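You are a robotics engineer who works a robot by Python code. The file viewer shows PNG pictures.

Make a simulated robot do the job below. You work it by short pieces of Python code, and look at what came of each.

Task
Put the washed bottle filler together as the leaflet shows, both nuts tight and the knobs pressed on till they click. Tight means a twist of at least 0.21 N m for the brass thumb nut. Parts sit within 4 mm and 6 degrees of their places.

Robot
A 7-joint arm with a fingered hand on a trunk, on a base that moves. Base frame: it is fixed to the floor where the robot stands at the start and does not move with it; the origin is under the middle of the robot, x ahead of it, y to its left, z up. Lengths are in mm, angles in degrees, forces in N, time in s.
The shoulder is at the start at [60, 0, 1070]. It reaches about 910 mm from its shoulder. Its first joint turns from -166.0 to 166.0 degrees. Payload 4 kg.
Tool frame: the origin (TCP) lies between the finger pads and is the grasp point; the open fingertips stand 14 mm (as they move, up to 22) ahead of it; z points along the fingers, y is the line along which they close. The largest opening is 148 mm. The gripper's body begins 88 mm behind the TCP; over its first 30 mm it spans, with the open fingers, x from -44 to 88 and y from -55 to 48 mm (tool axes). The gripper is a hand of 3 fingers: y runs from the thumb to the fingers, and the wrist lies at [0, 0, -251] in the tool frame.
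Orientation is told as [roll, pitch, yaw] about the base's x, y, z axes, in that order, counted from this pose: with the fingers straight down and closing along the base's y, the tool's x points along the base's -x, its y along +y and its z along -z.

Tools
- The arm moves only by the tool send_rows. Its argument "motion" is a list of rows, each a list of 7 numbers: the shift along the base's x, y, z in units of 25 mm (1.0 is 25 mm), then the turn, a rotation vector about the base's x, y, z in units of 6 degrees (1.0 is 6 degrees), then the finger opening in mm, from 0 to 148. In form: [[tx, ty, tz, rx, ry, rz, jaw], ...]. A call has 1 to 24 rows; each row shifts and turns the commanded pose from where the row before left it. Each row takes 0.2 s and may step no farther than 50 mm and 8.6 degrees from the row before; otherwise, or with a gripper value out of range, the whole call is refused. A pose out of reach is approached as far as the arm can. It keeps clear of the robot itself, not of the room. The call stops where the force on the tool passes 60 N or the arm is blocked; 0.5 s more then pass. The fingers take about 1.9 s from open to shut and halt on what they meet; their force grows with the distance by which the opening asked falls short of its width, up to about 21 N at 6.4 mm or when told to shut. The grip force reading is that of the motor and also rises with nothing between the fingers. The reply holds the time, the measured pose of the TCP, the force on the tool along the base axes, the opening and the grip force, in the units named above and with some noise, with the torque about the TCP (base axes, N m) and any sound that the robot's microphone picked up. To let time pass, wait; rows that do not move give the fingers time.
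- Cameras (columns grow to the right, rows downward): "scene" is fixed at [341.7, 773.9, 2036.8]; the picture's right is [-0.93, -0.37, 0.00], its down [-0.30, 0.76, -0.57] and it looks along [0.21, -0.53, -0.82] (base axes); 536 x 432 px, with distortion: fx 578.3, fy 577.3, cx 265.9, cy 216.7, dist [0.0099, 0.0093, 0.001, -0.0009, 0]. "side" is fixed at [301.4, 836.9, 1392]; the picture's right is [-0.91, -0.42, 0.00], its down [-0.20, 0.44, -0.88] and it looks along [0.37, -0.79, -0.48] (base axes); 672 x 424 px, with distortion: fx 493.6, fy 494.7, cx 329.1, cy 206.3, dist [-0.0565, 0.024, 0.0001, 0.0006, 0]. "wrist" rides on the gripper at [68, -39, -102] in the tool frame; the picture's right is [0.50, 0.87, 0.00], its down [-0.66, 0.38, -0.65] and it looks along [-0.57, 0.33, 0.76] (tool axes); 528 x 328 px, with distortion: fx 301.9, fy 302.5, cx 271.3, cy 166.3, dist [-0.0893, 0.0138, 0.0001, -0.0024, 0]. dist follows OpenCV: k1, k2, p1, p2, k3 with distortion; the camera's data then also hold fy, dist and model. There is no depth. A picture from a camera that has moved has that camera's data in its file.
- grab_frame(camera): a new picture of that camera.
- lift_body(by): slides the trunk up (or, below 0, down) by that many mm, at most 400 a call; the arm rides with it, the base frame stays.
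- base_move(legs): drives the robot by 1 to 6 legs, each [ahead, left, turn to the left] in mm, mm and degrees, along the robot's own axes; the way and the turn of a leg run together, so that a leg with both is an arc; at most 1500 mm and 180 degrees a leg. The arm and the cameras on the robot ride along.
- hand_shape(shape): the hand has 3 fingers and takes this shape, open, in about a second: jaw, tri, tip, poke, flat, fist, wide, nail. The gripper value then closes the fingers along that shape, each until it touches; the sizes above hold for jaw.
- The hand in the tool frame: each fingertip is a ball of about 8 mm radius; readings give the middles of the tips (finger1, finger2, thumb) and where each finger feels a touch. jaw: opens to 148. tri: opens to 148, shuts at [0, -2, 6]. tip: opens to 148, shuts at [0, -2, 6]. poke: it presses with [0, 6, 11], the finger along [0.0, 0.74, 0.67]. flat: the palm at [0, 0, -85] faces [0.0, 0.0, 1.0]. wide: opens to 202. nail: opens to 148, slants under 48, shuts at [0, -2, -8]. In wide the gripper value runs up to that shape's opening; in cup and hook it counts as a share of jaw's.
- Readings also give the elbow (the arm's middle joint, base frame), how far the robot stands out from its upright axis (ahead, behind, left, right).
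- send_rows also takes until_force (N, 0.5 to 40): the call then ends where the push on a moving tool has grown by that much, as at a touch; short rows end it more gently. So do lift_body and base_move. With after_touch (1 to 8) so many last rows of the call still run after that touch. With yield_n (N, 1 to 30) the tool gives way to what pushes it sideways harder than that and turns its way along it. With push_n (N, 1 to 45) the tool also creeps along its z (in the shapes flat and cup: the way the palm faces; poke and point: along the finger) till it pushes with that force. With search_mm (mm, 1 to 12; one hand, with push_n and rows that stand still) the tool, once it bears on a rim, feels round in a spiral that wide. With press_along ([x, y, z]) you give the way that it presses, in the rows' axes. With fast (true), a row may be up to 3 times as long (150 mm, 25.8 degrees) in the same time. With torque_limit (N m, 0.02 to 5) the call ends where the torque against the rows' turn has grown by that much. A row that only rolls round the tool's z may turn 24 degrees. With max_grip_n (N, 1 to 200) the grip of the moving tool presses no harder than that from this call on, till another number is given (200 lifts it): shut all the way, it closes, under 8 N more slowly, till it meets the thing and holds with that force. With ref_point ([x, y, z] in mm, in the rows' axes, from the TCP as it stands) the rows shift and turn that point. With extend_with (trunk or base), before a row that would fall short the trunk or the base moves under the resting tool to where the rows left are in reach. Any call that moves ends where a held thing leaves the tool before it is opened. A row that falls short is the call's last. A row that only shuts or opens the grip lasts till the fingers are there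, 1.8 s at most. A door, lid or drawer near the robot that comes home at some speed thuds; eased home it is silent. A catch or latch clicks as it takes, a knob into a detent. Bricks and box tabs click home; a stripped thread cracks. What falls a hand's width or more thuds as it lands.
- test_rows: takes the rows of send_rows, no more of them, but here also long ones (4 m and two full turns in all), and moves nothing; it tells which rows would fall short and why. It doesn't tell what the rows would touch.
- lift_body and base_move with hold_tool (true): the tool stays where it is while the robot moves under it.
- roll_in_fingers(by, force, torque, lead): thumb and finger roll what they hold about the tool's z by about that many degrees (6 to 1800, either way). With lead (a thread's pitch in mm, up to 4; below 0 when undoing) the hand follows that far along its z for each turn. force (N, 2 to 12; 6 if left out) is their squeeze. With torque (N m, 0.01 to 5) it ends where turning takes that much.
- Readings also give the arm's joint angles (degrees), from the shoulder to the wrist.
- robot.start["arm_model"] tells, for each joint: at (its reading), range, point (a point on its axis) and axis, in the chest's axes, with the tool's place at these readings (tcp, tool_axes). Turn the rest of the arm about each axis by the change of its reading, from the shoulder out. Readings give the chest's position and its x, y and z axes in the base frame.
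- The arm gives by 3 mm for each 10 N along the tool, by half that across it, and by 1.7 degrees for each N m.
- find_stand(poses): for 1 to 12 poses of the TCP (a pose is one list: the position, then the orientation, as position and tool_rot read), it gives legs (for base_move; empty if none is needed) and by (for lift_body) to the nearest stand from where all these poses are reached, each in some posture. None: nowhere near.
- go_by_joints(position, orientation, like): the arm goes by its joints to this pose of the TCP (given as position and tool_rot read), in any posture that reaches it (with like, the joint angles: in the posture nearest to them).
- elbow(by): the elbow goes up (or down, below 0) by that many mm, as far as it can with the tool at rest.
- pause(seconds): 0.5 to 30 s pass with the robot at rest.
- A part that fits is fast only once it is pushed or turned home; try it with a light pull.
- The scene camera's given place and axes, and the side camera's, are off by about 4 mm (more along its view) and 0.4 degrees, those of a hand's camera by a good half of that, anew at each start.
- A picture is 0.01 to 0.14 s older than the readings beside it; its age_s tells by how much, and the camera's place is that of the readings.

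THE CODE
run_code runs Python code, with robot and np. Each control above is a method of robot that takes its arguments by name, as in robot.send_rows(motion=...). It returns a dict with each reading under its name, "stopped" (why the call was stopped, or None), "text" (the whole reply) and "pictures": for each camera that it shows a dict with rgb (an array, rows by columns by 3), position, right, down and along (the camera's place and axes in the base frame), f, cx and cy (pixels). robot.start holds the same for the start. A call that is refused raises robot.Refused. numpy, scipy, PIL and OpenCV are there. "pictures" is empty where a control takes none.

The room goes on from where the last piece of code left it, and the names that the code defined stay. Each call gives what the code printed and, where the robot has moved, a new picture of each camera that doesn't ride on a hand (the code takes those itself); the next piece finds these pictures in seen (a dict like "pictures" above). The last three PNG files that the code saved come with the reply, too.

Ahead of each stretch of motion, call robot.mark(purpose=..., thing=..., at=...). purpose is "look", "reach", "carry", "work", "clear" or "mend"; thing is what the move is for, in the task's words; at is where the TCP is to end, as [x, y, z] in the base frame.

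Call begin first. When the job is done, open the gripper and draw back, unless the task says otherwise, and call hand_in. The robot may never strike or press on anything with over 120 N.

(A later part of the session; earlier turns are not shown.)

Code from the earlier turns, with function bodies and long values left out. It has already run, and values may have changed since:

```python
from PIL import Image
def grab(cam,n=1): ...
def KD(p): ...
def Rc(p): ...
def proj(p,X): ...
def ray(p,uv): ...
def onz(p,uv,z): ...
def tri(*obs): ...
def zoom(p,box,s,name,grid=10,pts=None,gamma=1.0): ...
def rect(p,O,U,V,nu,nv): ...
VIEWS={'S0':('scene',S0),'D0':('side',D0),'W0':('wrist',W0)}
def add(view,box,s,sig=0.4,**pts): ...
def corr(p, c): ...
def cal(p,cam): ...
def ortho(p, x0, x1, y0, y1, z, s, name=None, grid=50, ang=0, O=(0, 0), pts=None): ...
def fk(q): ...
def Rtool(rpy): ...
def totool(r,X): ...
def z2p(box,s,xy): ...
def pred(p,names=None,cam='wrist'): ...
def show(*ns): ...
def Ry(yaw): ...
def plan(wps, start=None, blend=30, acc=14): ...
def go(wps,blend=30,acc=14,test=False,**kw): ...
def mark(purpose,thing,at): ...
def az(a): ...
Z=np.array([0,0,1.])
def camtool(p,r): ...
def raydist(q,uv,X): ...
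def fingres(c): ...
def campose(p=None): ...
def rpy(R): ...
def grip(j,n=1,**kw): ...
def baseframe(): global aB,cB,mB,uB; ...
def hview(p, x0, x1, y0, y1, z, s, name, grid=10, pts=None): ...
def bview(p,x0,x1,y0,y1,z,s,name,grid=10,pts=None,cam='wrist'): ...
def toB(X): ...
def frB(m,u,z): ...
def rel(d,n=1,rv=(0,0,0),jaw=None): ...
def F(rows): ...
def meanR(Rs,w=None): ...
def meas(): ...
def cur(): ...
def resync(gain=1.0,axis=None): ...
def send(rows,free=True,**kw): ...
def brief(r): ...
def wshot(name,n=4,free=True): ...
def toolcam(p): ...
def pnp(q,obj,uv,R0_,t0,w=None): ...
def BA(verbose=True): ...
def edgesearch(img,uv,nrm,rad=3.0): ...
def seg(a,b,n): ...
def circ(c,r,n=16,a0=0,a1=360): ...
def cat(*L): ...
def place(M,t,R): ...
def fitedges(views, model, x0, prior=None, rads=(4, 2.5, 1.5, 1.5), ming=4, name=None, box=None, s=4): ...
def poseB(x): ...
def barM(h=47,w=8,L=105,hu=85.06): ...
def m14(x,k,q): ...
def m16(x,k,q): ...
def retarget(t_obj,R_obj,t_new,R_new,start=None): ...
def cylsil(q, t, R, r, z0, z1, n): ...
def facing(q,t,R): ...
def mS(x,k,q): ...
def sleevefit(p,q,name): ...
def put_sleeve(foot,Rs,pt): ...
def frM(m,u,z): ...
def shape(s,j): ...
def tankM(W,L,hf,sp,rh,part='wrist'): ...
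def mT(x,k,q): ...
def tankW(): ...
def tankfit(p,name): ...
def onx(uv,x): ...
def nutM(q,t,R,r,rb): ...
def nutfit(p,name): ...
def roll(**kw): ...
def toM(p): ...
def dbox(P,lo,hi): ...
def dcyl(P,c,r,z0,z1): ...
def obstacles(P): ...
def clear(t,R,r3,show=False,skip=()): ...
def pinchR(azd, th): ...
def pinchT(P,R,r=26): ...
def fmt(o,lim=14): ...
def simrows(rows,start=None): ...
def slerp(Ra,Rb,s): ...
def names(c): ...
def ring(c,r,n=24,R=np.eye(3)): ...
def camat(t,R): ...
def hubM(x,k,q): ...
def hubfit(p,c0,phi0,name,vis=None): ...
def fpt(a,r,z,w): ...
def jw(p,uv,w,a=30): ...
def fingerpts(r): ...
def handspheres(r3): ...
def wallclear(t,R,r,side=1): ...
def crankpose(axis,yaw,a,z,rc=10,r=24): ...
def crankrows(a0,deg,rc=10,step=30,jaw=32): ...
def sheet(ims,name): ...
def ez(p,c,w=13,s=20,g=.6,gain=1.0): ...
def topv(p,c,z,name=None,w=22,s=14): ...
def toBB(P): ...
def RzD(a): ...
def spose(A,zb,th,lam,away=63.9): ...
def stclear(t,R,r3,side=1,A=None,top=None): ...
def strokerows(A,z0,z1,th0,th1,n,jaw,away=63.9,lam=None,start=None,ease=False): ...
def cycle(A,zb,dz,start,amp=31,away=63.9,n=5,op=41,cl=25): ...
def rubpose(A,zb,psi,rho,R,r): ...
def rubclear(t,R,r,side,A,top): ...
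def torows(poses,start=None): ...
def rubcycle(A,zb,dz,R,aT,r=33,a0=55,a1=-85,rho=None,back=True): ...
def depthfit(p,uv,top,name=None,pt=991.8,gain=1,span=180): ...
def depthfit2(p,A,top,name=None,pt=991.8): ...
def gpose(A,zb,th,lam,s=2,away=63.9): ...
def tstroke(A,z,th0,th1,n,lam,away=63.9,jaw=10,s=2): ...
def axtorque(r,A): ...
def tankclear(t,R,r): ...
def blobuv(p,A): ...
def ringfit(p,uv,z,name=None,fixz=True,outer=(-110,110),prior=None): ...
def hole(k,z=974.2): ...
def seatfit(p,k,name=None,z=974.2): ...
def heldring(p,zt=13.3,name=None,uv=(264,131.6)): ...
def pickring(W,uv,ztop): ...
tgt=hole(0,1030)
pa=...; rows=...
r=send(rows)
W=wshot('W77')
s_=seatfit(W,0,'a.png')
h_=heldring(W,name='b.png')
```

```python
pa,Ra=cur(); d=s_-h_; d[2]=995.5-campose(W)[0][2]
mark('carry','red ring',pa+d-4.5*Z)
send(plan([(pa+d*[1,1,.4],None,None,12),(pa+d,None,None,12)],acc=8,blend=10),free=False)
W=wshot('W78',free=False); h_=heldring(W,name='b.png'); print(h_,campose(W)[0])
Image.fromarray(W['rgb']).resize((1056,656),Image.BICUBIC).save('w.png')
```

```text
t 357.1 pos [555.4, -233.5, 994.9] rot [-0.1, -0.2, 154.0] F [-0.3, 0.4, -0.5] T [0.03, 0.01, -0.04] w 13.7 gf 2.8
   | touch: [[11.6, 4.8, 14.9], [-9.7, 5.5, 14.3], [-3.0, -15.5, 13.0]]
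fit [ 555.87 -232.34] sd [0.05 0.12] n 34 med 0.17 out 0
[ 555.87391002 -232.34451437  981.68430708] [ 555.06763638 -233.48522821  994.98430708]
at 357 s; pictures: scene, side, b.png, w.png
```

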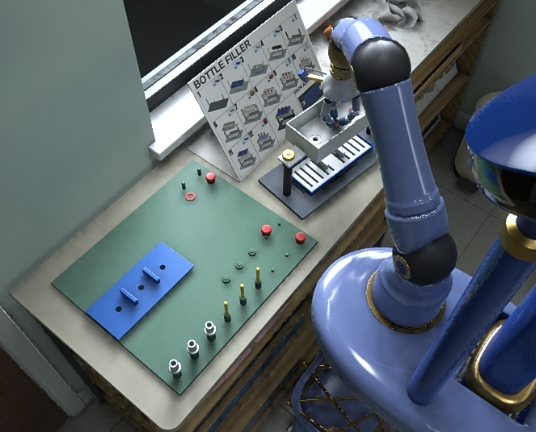

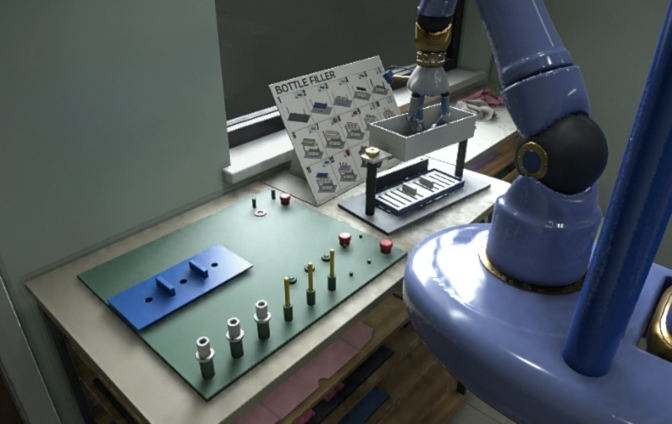

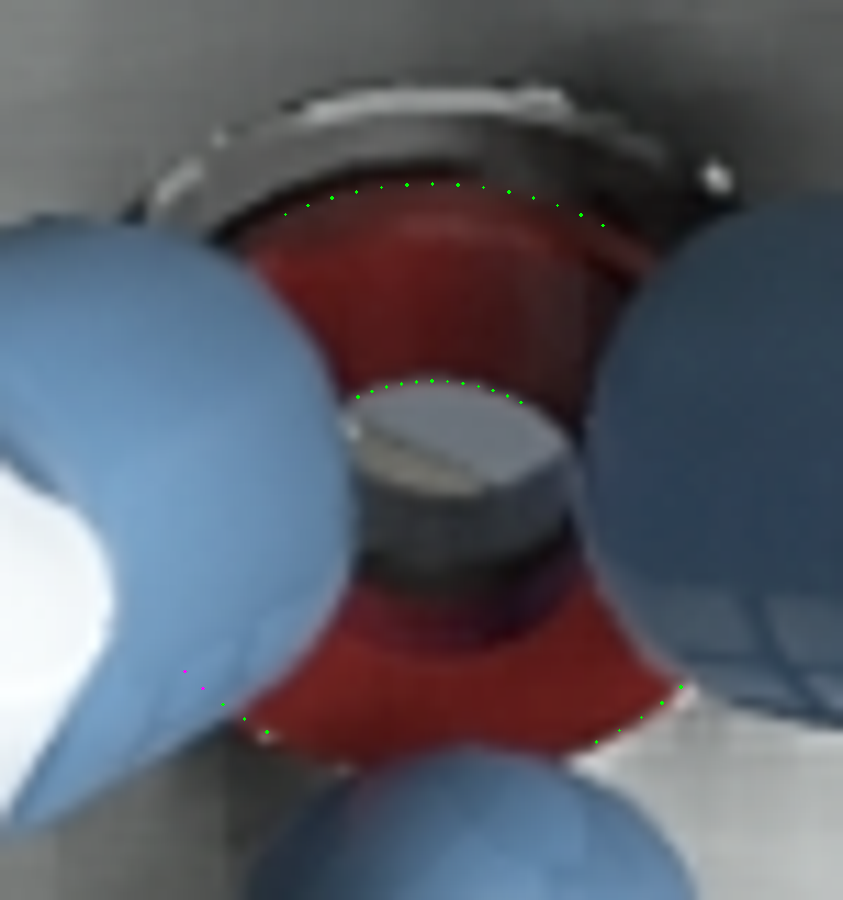

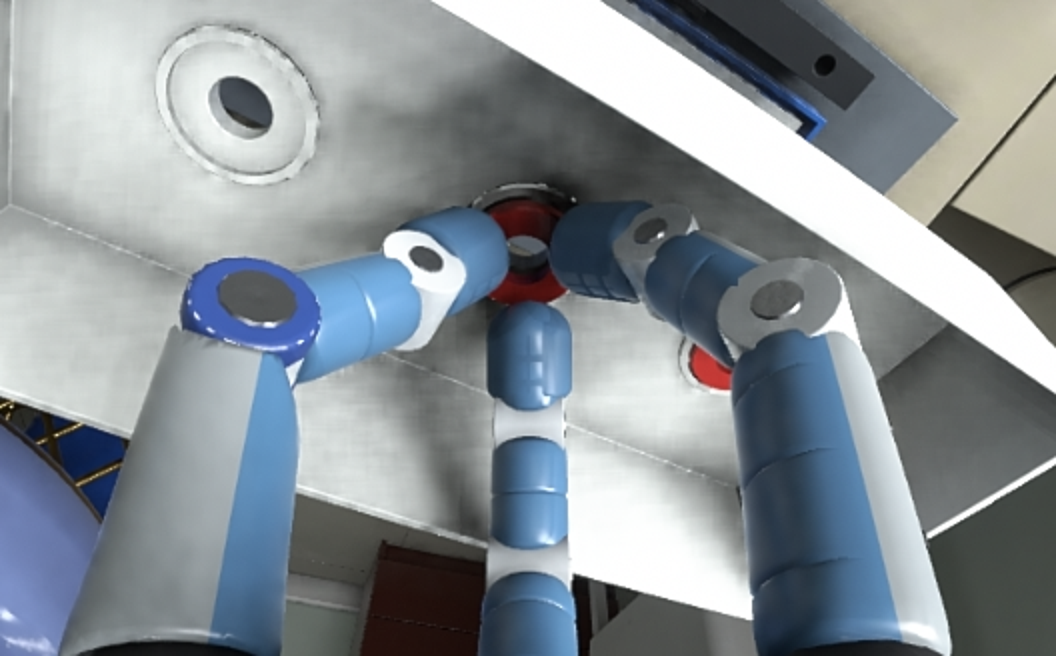

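```python
s1=seatfit(W,1,'a.png'); print('left seat',s1,hole(1),'-> middle',s1-69.84*uB)
q_=cal(W,'wrist'); q_['rgbf']=W['rgbf']
def M_(x,k,q): return cat(circ((x[0],x[1],976),17.0,24,4-40,4+40))
x_=fitedges([q_],M_,s_[:2],prior=[2,2],rads=(2.5,1.5,1.2),name='b.png'); print(x_,h_)
W0=VIEWS['W77'][1]; s1b=seatfit(W0,1); print(s1b, s1b-s_)
```

```text
fit [ 585.89 -170.02    6.83   17.04] sd [0.05 0.05 0.04 0.07] n 50 med 0.18 out 0
left seat [ 585.89002825 -170.02207265  974.2       ] [ 586.93517467 -169.27731027  974.2       ] -> middle [ 555.18115079 -232.74838647  974.2       ]
fit [ 555.76 -232.72] sd [0.05 0.13] n 24 med 0.17 out 0
[ 555.76220878 -232.7225816 ] [ 555.87391002 -232.34451437  981.68430708]
fit [ 587.19 -169.66    6.85   16.92] sd [0.06 0.06 0.04 0.08] n 40 med 0.13 out 0
[ 587.18568919 -169.65597974  974.2       ] [30.57895903 63.01133448  0.        ]
at 357 s; pictures: a.png, b.png
```

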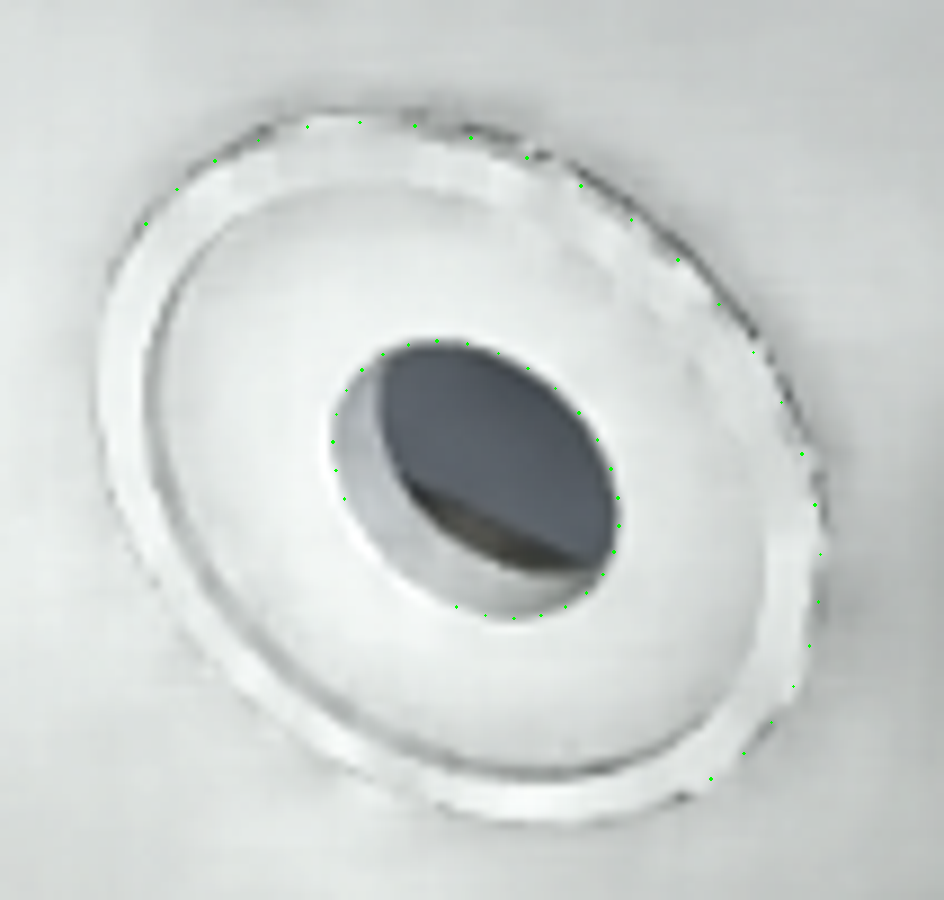

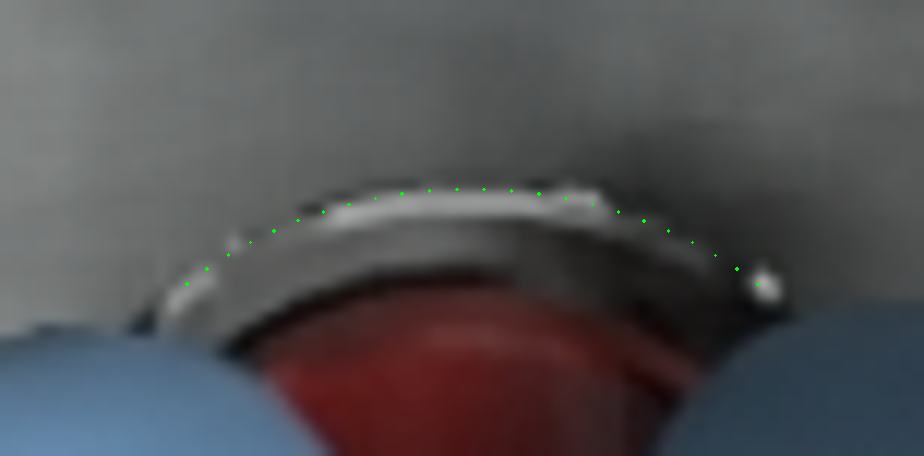

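```python
r=send(rel([-.25,-.4,-2],1)+rel([0,0,-5],4),until_force=1.5); print(r['stopped'],r['touch'])
p=np.array(r['position'])
if r['stopped'] and p[2]<992.2:
    pa,Ra=cur(); mark('clear','red ring',pa+40*Z)
    grip(19,2); r=send(plan([(pa+42*Z,None,None,20)],acc=8))
W=wshot('W79'); Image.fromarray(W['rgb']).resize((1056,656),Image.BICUBIC).save('w.png')
```

```text
t 358.8 pos [554.6, -234.0, 991.2] rot [-0.1, -0.2, 154.0] F [0.0, -0.7, 0.4] T [0.0, 0.01, -0.01] w 14.2 gf 3.0
   | touch: [[12.1, 4.9, 14.0], [-11.6, 6.4, 14.2], [-1.0, -14.8, 14.0]]
   | stopped in row 5: the force on the tool changed by as much as was asked; the commanded pose now lies on the row's line, as far along as the tool got
stopped in row 5: the force on the tool changed by as much as was asked; the commanded pose now lies on the row's line, as far along as the tool got [[12.1, 4.9, 14.0], [-11.6, 6.4, 14.2], [-1.0, -14.8, 14.0]]
t 359.8 pos [554.6, -234.1, 991.2] rot [-0.1, -0.2, 154.0] F [0.1, 0.3, -0.3] T [0.0, -0.01, 0.03] w 19.7 gf 0.1
   | mean force: [0.0, 0.15, 0.31]
   tips [[15.7, 9.2, 5.9], [-14.6, 9.0, 6.8], [0.8, -16.7, 5.9]]
t 360.9 pos [556.1, -234.3, 1031.2] rot [-0.1, -0.2, 154.0] F [1.2, 0.1, 0.1] T [-0.01, -0.01, -0.01] w 19.7 gf 0.1
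   track err [-0.1 -0.3 -1.4] [-0.05 -0.09  0.03]
at 361 s; pictures: scene, side, w.png
```

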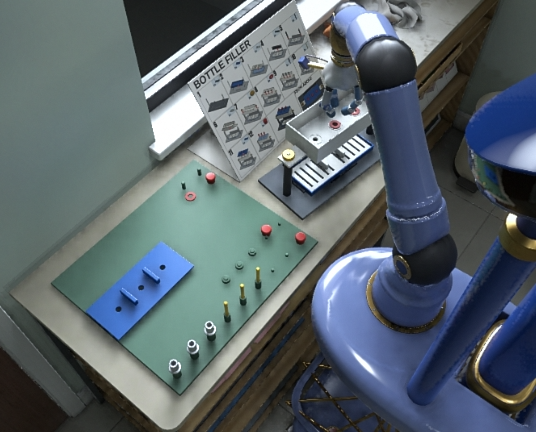

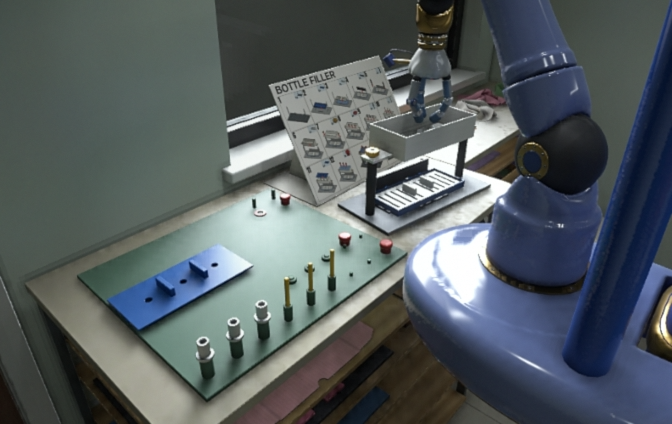

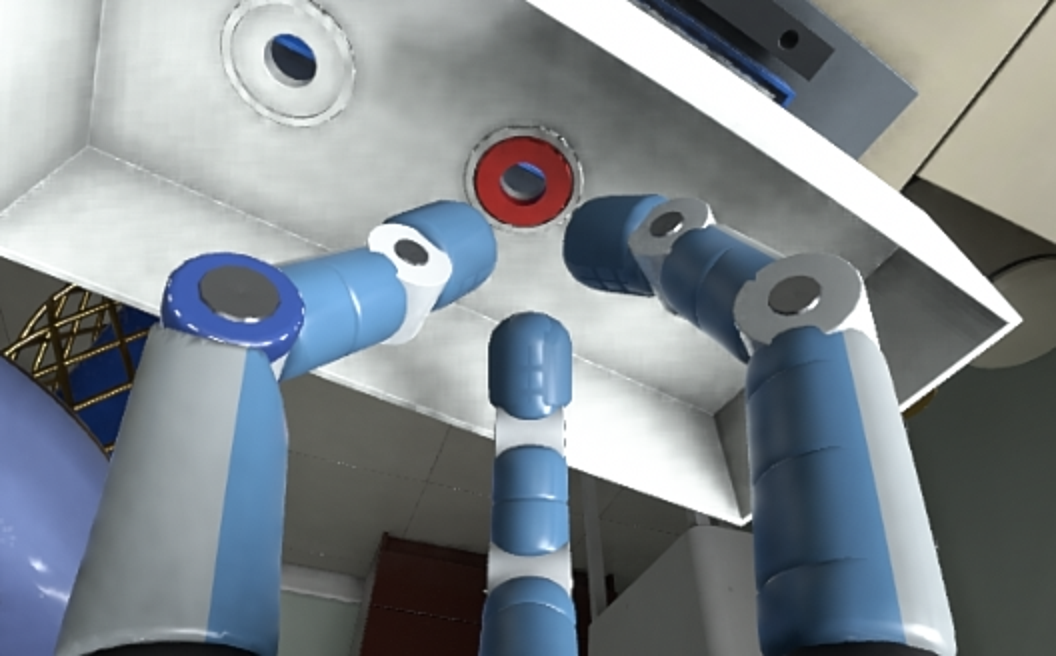

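```python
rC=np.array([854.5,12.3,832.5]); print(toM(rC))
for yaw in (-146,-26,94):
    print(yaw,clear(rC+[0,0,11],Ry(yaw),[19]*3))
pa,Ra=cur()
hov=rC+[0,0,50]
rows=plan([(np.r_[pa[:2],1066],None,None,25),(np.array([640,-60,1066.]),-180,None,45),(np.array([770,40,1010.]),-150,21,45),(hov+[-4,3,45],-146,21,35),(hov,-146,21,22)],acc=11)
for p,R,j in simrows(rows):
    c=clear(p,R,[19]*3); k=min(c,key=lambda k:c[k][0]); print(p.round(0),rpy(R)[2].round(0),tankclear(p,R,19),k,c[k])
print(len(rows),robot.test_rows(motion=F(rows)[:24])['text'])
print(robot.test_rows(motion=F(torows([(rC+[0,0,10],Ry(-146),20)])))['text'])
```

```text
[811.25245308 268.68382417 832.5       ]
-146 {'mat': (np.float64(0.0), np.str_('f0nail')), 'table': (np.float64(5.5), np.str_('f0nail')), 'sill': (np.float64(83.4), np.str_('f0s2')), 'wall': (np.float64(112.7), np.str_('f0s2')), 'peg1': (np.float64(35.7), np.str_('f1s1')), 'peg2': (np.float64(10.0), np.str_('f0s0')), 'knobC': (np.float64(13.9), np.str_('f1s1')), 'leaf': (np.float64(63.8), np.str_('f1s2'))}
-26 {'mat': (np.float64(0.0), np.str_('f0nail')), 'table': (np.float64(5.5), np.str_('f0nail')), 'sill': (np.float64(83.4), np.str_('f1s2')), 'wall': (np.float64(112.7), np.str_('f1s2')), 'peg1': (np.float64(35.7), np.str_('f2s1')), 'peg2': (np.float64(10.0), np.str_('f1s0')), 'knobC': (np.float64(13.9), np.str_('f2s1')), 'leaf': (np.float64(63.8), np.str_('f2s2'))}
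94 {'mat': (np.float64(0.0), np.str_('f0nail')), 'table': (np.float64(5.5), np.str_('f0nail')), 'sill': (np.float64(76.4), np.str_('cam')), 'wall': (np.float64(86.5), np.str_('cam')), 'peg1': (np.float64(35.7), np.str_('f0s1')), 'peg2': (np.float64(10.0), np.str_('f2s0')), 'knobC': (np.float64(13.9), np.str_('f0s1')), 'leaf': (np.float64(62.7), np.str_('cam'))}
[ 556. -235. 1043.] 154.0 4.9 leaf (np.float64(199.8), np.str_('cam'))
[ 559. -229. 1063.] 154.0 24.5 leaf (np.float64(209.1), np.str_('cam'))
[ 572. -202. 1066.] 159.0 27.5 leaf (np.float64(207.7), np.str_('f0s0'))
[ 589. -165. 1066.] 164.0 27.5 leaf (np.float64(201.1), np.str_('f0s0'))
[ 609. -126. 1066.] 170.0 27.5 leaf (np.float64(194.4), np.str_('f0s0'))
[ 628.  -86. 1066.] 176.0 37.1 leaf (np.float64(187.9), np.str_('f0s0'))
[ 653.  -51. 1060.] -177.0 62.4 leaf (np.float64(172.4), np.str_('f0s0'))
[ 686.  -25. 1046.] -169.0 86.2 leaf (np.float64(148.5), np.str_('f0s0'))
[ 719.    1. 1032.] -162.0 112.6 leaf (np.float64(136.7), np.str_('f0s0'))
[ 751.   26. 1018.] -154.0 141.7 leaf (np.float64(140.1), np.str_('f0s0'))
[ 779.   35. 1000.] -150.0 160.5 leaf (np.float64(128.3), np.str_('f1s0'))
[803.  30. 977.] -148.0 170.4 leaf (np.float64(105.2), np.str_('f1s0'))
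[826.  23. 953.] -147.0 182.3 leaf (np.float64(83.5), np.str_('f1s2'))
[845.  17. 931.] -146.0 193.6 peg2 (np.float64(66.6), np.str_('f0nail'))
[852.  14. 910.] -146.0 198.1 peg2 (np.float64(45.3), np.str_('f0nail'))
[854.  13. 891.] -146.0 200.6 peg2 (np.float64(28.1), np.str_('f0nail'))
[854.  12. 882.] -146.0 202.2 peg2 (np.float64(21.1), np.str_('f0nail'))
17 every row is in reach
fingertips at the last pose, as now bent (base frame): [[872.0, 14.0, 876.0], [847.0, -3.0, 876.0], [844.0, 27.0, 876.0]]
every row is in reach
fingertips at the last pose, as now bent (base frame): [[872.0, 14.0, 836.0], [846.0, -3.0, 836.0], [844.0, 27.0, 836.0]]
at 361 s; pictures: scene, side
```

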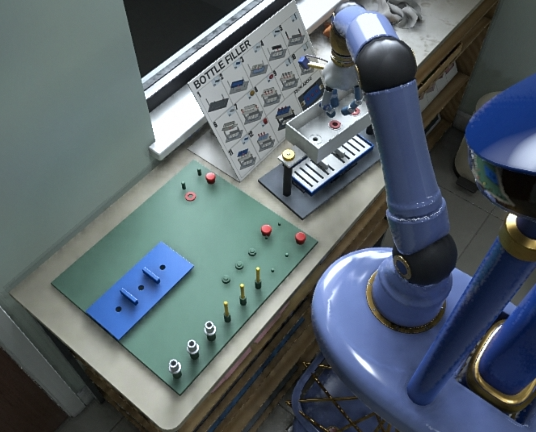

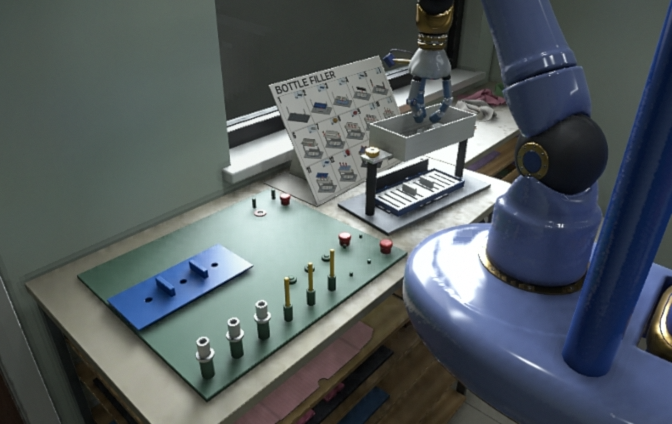

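```python
mark('reach','red ring',rC+[0,0,12])
r=send(rows)
W=wshot('W80'); q_=cal(W,'wrist'); uv=proj(q_,rC)[0]; print(uv)
rr=ringfit(W,uv,832.3,name='a.png'); print(rr,campose(W)[0])
Image.fromarray(W['rgb']).resize((1056,656),Image.BICUBIC).save('w.png')
```

```text
t 364.7 pos [854.1, 13.4, 881.7] rot [0.1, -0.2, -146.2] F [0.2, -0.1, -0.5] T [-0.01, 0.0, 0.03] w 20.7 gf 0.1
   track err [-0.3  0.6 -0.9] [ 0.08 -0.18 -0.16]
[265.16025995  95.34171919]
fit [855.74  10.97   6.66  13.9 ] sd [0.06 0.06 0.05 0.09] n 42 med 0.02 out 0
[855.74064852  10.97228507 832.3       ] [854.27089957  12.77602988 881.82637598]
at 365 s; pictures: scene, side, a.png, w.png
```

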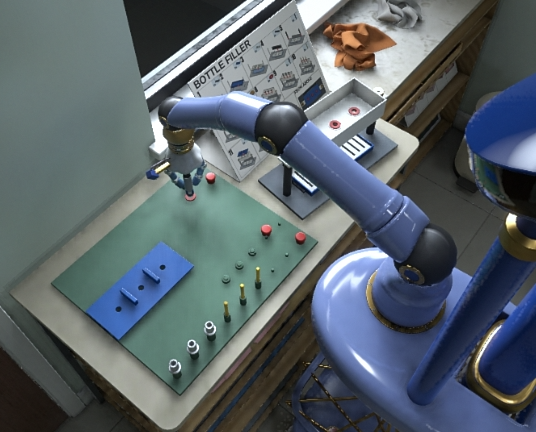

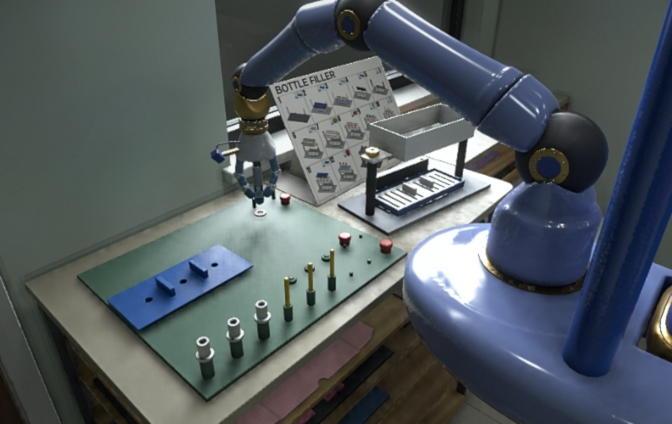

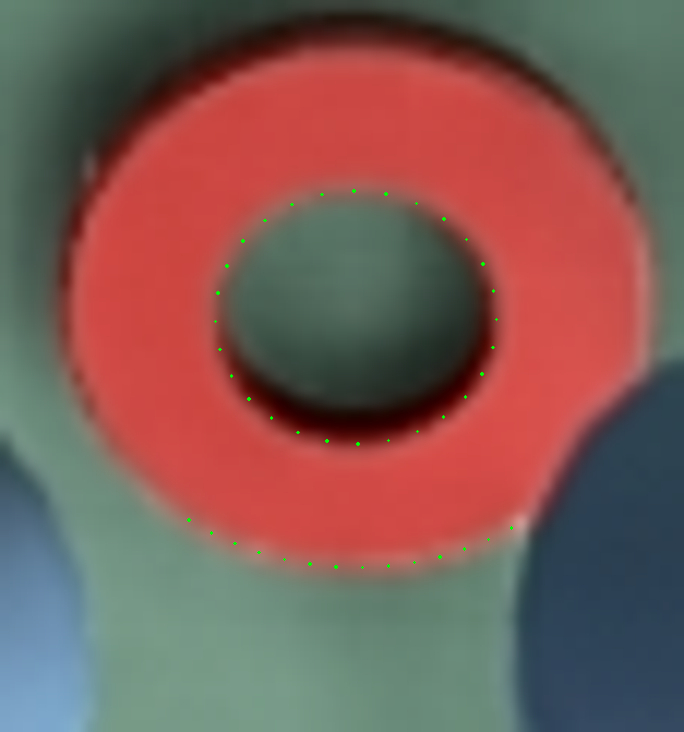

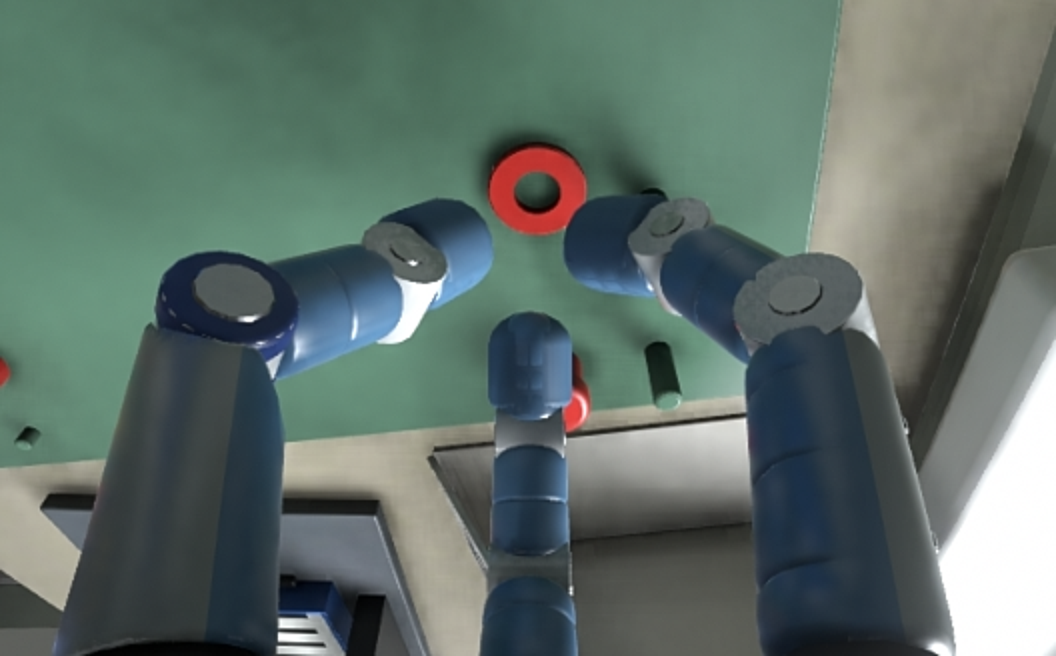

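```python
d=np.r_[rr[:2],832.3+15.5]-campose(W)[0]; d[:2]-=.3*az(64)[:2]
pa,Ra=cur(); mark('reach','red ring',pa+d-3*Z)
send(plan([(pa+d,None,19,12)],acc=9),free=False)
r=send(rel([0,0,-6],5),until_force=1.3); print(r['stopped'] is not None,r['touch'])
W=wshot('W81',free=False); t=campose(W)[0]; h_=heldring(W,zt=t[2]-832.3,name='b.png'); print(h_-t)
Image.fromarray(W['rgb']).resize((1056,656),Image.BICUBIC).save('w.png')
```

```text
t 365.8 pos [855.2, 11.0, 848.0] rot [0.1, -0.2, -146.2] F [-0.3, -0.1, -0.1] T [0.0, 0.02, 0.01] w 20.6 gf 0.1
t 367.4 pos [855.7, 11.9, 845.1] rot [0.1, -0.1, -146.2] F [-0.3, 0.7, -0.4] T [0.0, 0.03, 0.02] w 20.4 gf 0.1
   | touch: [-, -, [0.4, -13.6, 12.5]]
   | stopped in row 5: the force on the tool changed by as much as was asked; the commanded pose now lies on the row's line, as far along as the tool got
True [None, None, [0.4, -13.6, 12.5]]
fit [856.14  11.6 ] sd [0.09 0.06] n 36 med 0.18 out 0
[ -0.03708428   0.16033828 -12.08071238]
at 368 s; pictures: scene, side, b.png, w.png
```

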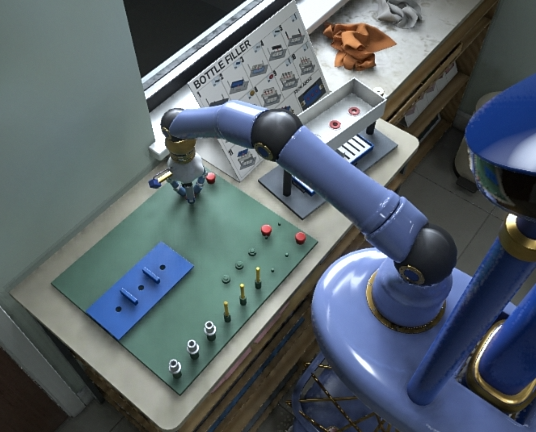

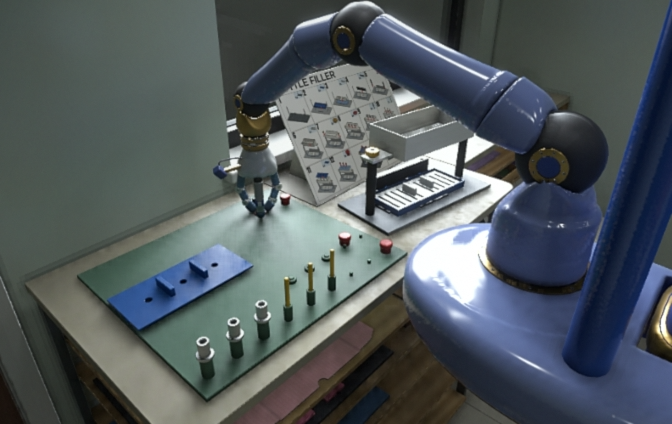

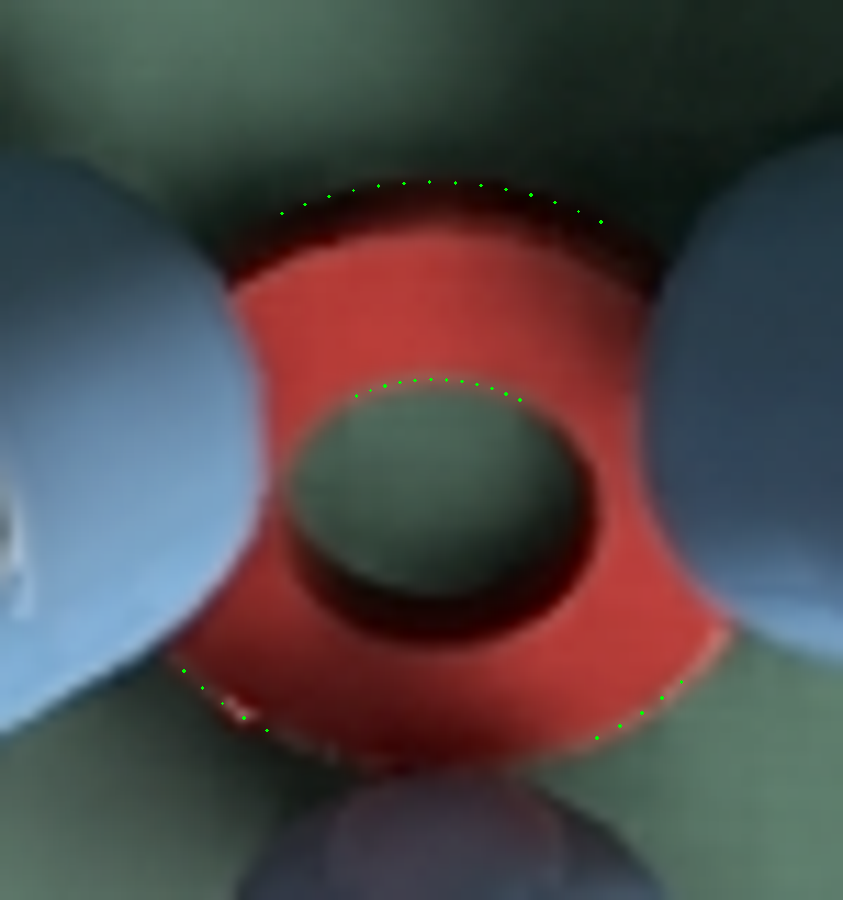

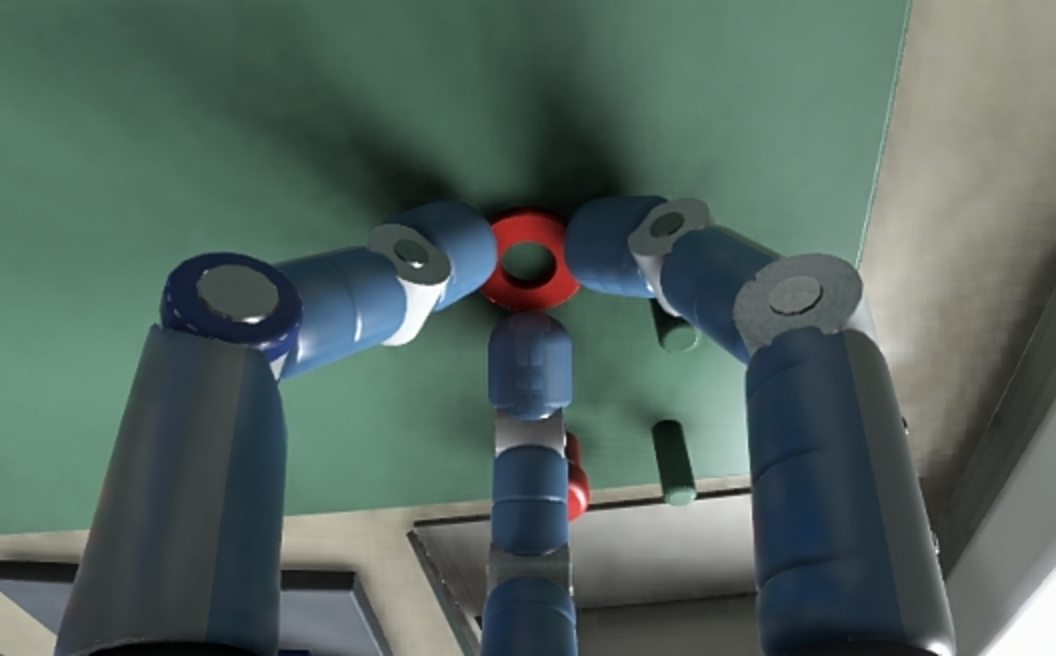

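```python
r=grip(4,3,max_grip_n=3); print(r['touch'],r['grip_width'],r['ft_force'])
if 12<r['grip_width']<16:
    mark('carry','red ring',hole(1,991))
    r=send(rel([0,0,12],2),free=False); print(r['touch'],r['grip_width'],r['ft_force'])
W=wshot('W82',free=False); Image.fromarray(W['rgb']).resize((1056,656),Image.BICUBIC).save('w.png')
pa,Ra=cur()
rows=plan([(pa+[0,0,55],None,None,25),(np.array([720,-15,1062.]),None,None,42),(hole(1,1066),None,None,42),(hole(1,1030),None,None,20)],acc=10)
for p,R,j in simrows(rows):
    c=clear(p,R,[15]*3); k=min(c,key=lambda k:c[k][0]); print(p.round(0),rpy(R)[2].round(0),tankclear(p,R,15),k,c[k])
print(robot.test_rows(motion=F(rows)[:24])['text'])
```

```text
t 368.6 pos [856.1, 10.0, 846.0] rot [0.2, 0.0, -146.2] F [0.8, 0.0, 1.8] T [0.0, -0.03, -0.01] w 12.7 gf 2.8
   | mean force: [0.46, -0.16, 2.66]
   | touch: [[13.5, 5.3, 14.1], [-11.3, 8.2, 14.7], [-1.7, -14.1, 13.3]]
   tips [[12.2, 7.2, 6.0], [-13.4, 6.5, 5.4], [-0.1, -12.6, 5.5]]
[[13.5, 5.3, 14.1], [-11.3, 8.2, 14.7], [-1.7, -14.1, 13.3]] 12.7 [0.8, 0.0, 1.8]
t 369.4 pos [855.5, 10.2, 855.6] rot [0.1, -0.1, -146.2] F [-0.4, 0.2, -0.5] T [-0.02, 0.01, -0.03] w 13.2 gf 3.3
   | touch: [[13.1, 3.6, 14.7], [-10.4, 6.9, 13.6], [-2.0, -14.9, 15.0]]
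[[13.1, 3.6, 14.7], [-10.4, 6.9, 13.6], [-2.0, -14.9, 15.0]] 13.2 [-0.4, 0.2, -0.5]
[856.  10. 867.] -146.0 206.0 peg2 (np.float64(12.9), np.str_('f0s0'))
[856.  10. 886.] -146.0 203.6 peg2 (np.float64(23.5), np.str_('f0nail'))
[851.  10. 910.] -146.0 196.7 peg2 (np.float64(45.0), np.str_('f0nail'))
[835.   7. 935.] -146.0 181.6 leaf (np.float64(62.1), np.str_('f1s2'))
[809.   2. 963.] -146.0 158.3 leaf (np.float64(74.5), np.str_('f1s1'))
[782.  -3. 993.] -146.0 135.0 leaf (np.float64(93.9), np.str_('f1s0'))
[ 755.   -8. 1023.] -146.0 119.2 leaf (np.float64(116.9), np.str_('f0s0'))
[ 727.  -16. 1052.] -146.0 111.9 leaf (np.float64(137.5), np.str_('f0s0'))
[ 697.  -41. 1063.] -146.0 84.9 leaf (np.float64(147.5), np.str_('f0s0'))
[ 671.  -72. 1063.] -146.0 55.1 leaf (np.float64(157.8), np.str_('f0s0'))
[ 644. -103. 1064.] -146.0 31.8 leaf (np.float64(172.3), np.str_('f0s0'))
[ 618. -133. 1065.] -146.0 26.6 leaf (np.float64(186.1), np.str_('f0s0'))
[ 598. -156. 1066.] -146.0 27.1 leaf (np.float64(196.8), np.str_('f0s0'))
[ 588. -169. 1055.] -146.0 16.6 leaf (np.float64(197.3), np.str_('f0s0'))
[ 587. -169. 1038.] -146.0 -0.5 leaf (np.float64(189.1), np.str_('f0s0'))
[ 587. -169. 1030.] -146.0 -8.5 leaf (np.float64(185.1), np.str_('f0s0'))
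every row is in reach
fingertips at the last pose, as now bent (base frame): [[601.0, -168.0, 1024.0], [580.0, -182.0, 1024.0], [579.0, -157.0, 1024.0]]
at 369 s; pictures: scene, side, w.png
```

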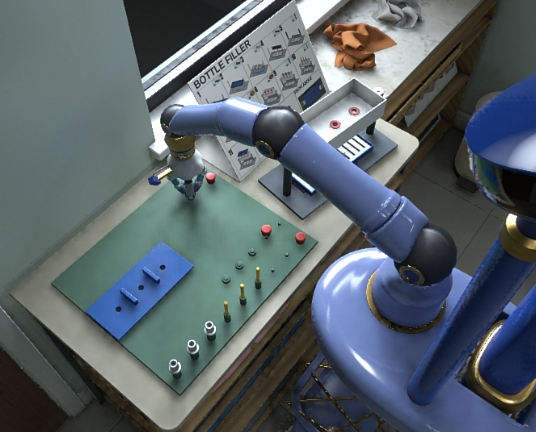

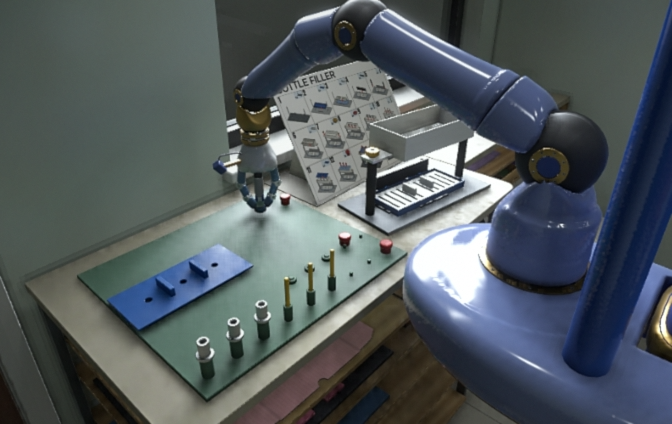

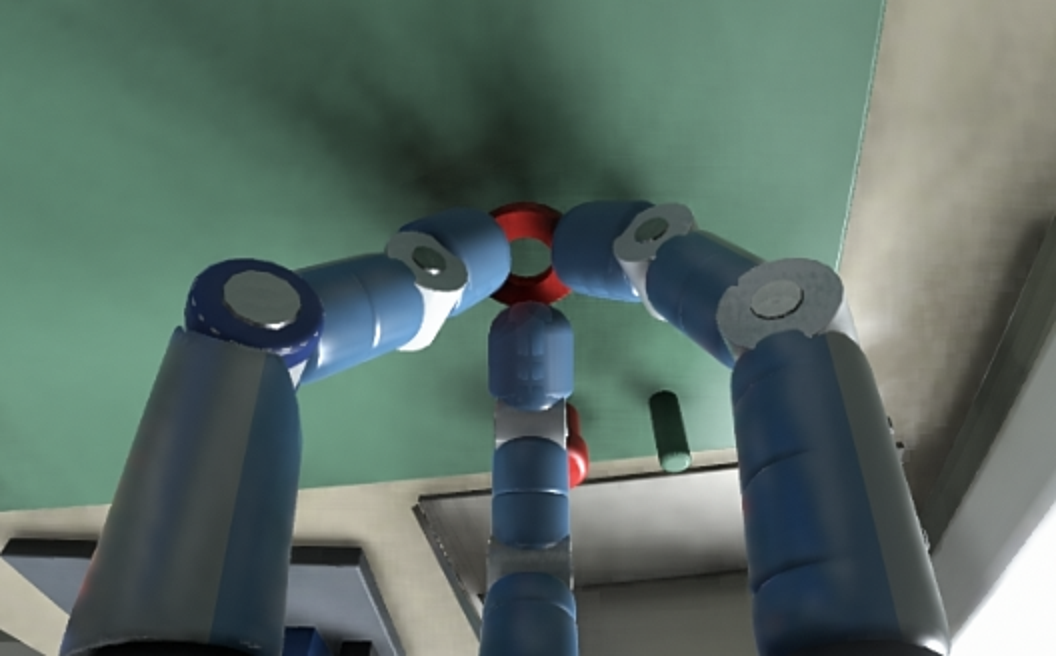

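```python
r=send(rows); print(r['touch'],r['grip_width'])
W=wshot('W83'); s_=seatfit(W,1,'a.png'); h_=heldring(W,name='b.png'); print(s_,h_,(s_-h_).round(2),campose(W)[0],hole(1))
Image.fromarray(W['rgb']).resize((1056,656),Image.BICUBIC).save('w.png')
```

```text
t 373.1 pos [586.2, -168.4, 1029.4] rot [0.1, -0.1, -146.2] F [0.5, -1.2, 0.1] T [-0.02, 0.0, -0.02] w 13.2 gf 2.9
   | touch: [[12.3, 4.3, 15.9], [-11.2, 7.6, 14.0], [-1.5, -15.2, 15.0]]
   track err [-0.8  0.2 -0.4] [ 0.06 -0.01 -0.12]
[[12.3, 4.3, 15.9], [-11.2, 7.6, 14.0], [-1.5, -15.2, 15.0]] 13.2
fit [ 586.94 -169.78    6.88   16.84] sd [0.06 0.08 0.07 0.08] n 50 med 0.22 out 2
fit [ 586.11 -168.51] sd [0.1  0.06] n 35 med 0.12 out 0
[ 586.94349819 -169.77520576  974.2       ] [ 586.11188617 -168.50510246 1016.43033638] [  0.83  -1.27 -42.23] [ 586.32287665 -169.15325712 1029.73033638] [ 586.93517467 -169.27731027  974.2       ]
at 373 s; pictures: scene, side, a.png, b.png, w.png
```

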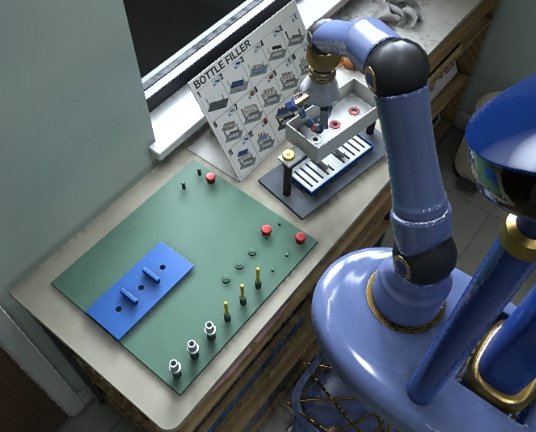

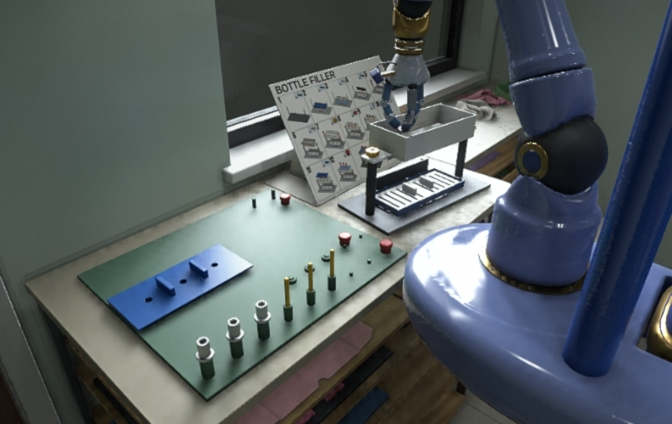

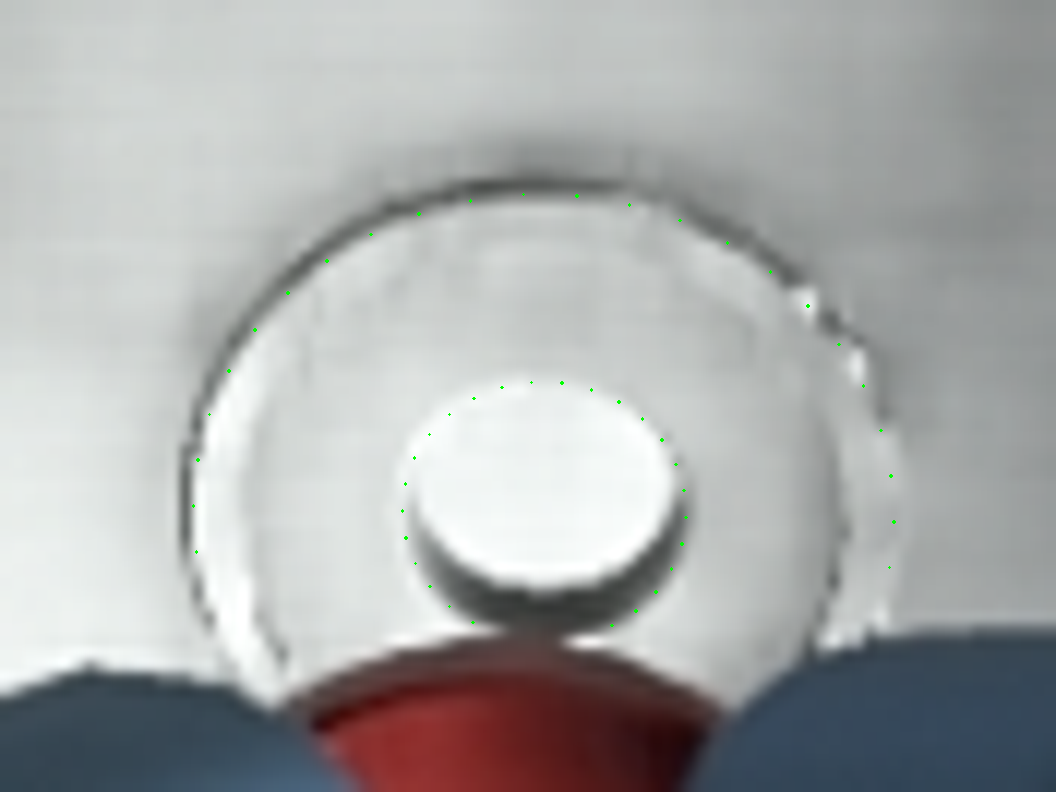

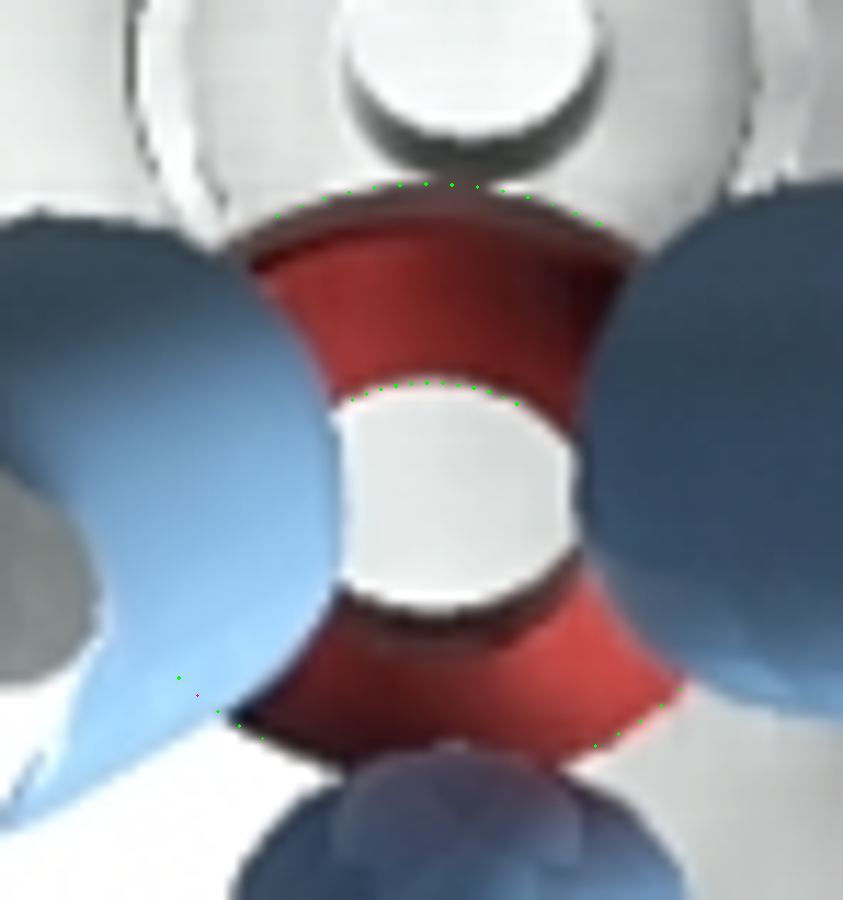

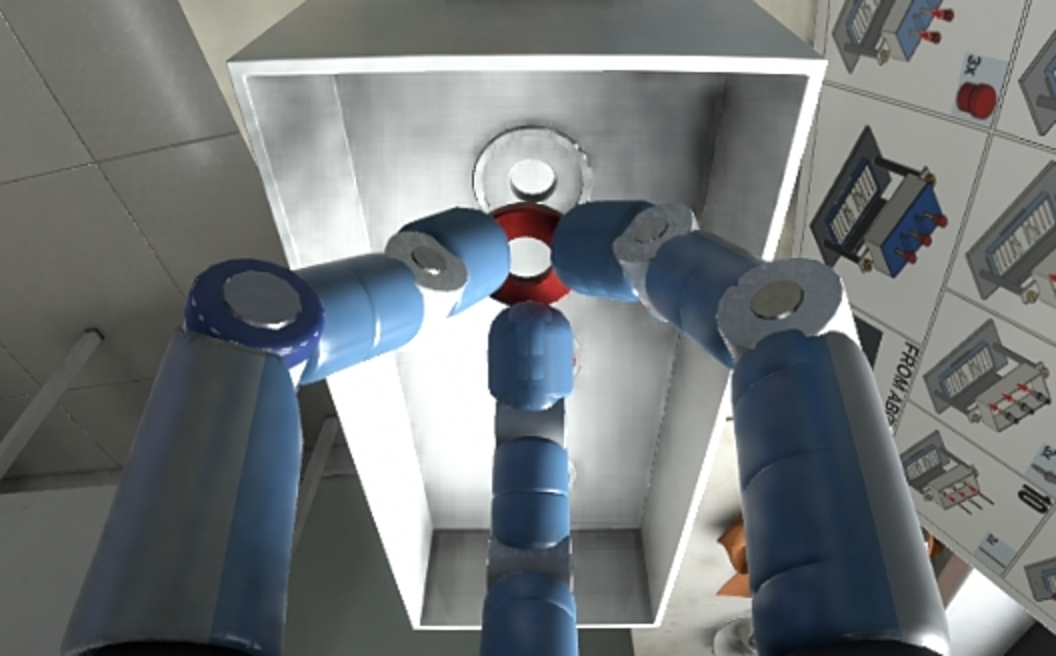

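```python
pa,Ra=cur(); d=s_-h_; d[2]=995.5-campose(W)[0][2]; d[:2]-=.4*az(64)[:2]
mark('carry','red ring',pa+d-4.5*Z)
send(plan([(pa+d*[1,1,.4],None,None,12),(pa+d,None,None,12)],acc=8,blend=10),free=False)
W=wshot('W84',free=False); h_=heldring(W); print(h_,campose(W)[0])
q_=cal(W,'wrist'); q_['rgbf']=W['rgbf']
def M_(x,k,q): return cat(circ((x[0],x[1],976),17.0,24,64-40,64+40))
x_=fitedges([q_],M_,s_[:2],prior=[2,2],rads=(2.5,1.5,1.2),name='b.png'); print(x_-h_[:2])
Image.fromarray(W['rgb']).resize((1056,656),Image.BICUBIC).save('w.png')
```

```text
t 374.3 pos [588.0, -170.3, 995.0] rot [0.1, -0.1, -146.2] F [-1.5, -0.3, 0.1] T [0.01, 0.03, 0.0] w 13.2 gf 3.7
   | touch: [[13.4, 4.4, 14.7], [-11.1, 6.2, 13.9], [-1.2, -14.8, 14.7]]
fit [ 586.5  -169.82] sd [0.09 0.06] n 35 med 0.08 out 0
[ 586.5030373  -169.81794709  981.59207167] [ 586.71080402 -170.49394618  994.89207167]
fit [ 587.92 -169.16] sd [0.13 0.1 ] n 24 med 0.22 out 0
[1.41528774 0.66063373]
at 374 s; pictures: scene, side, b.png, w.png
```

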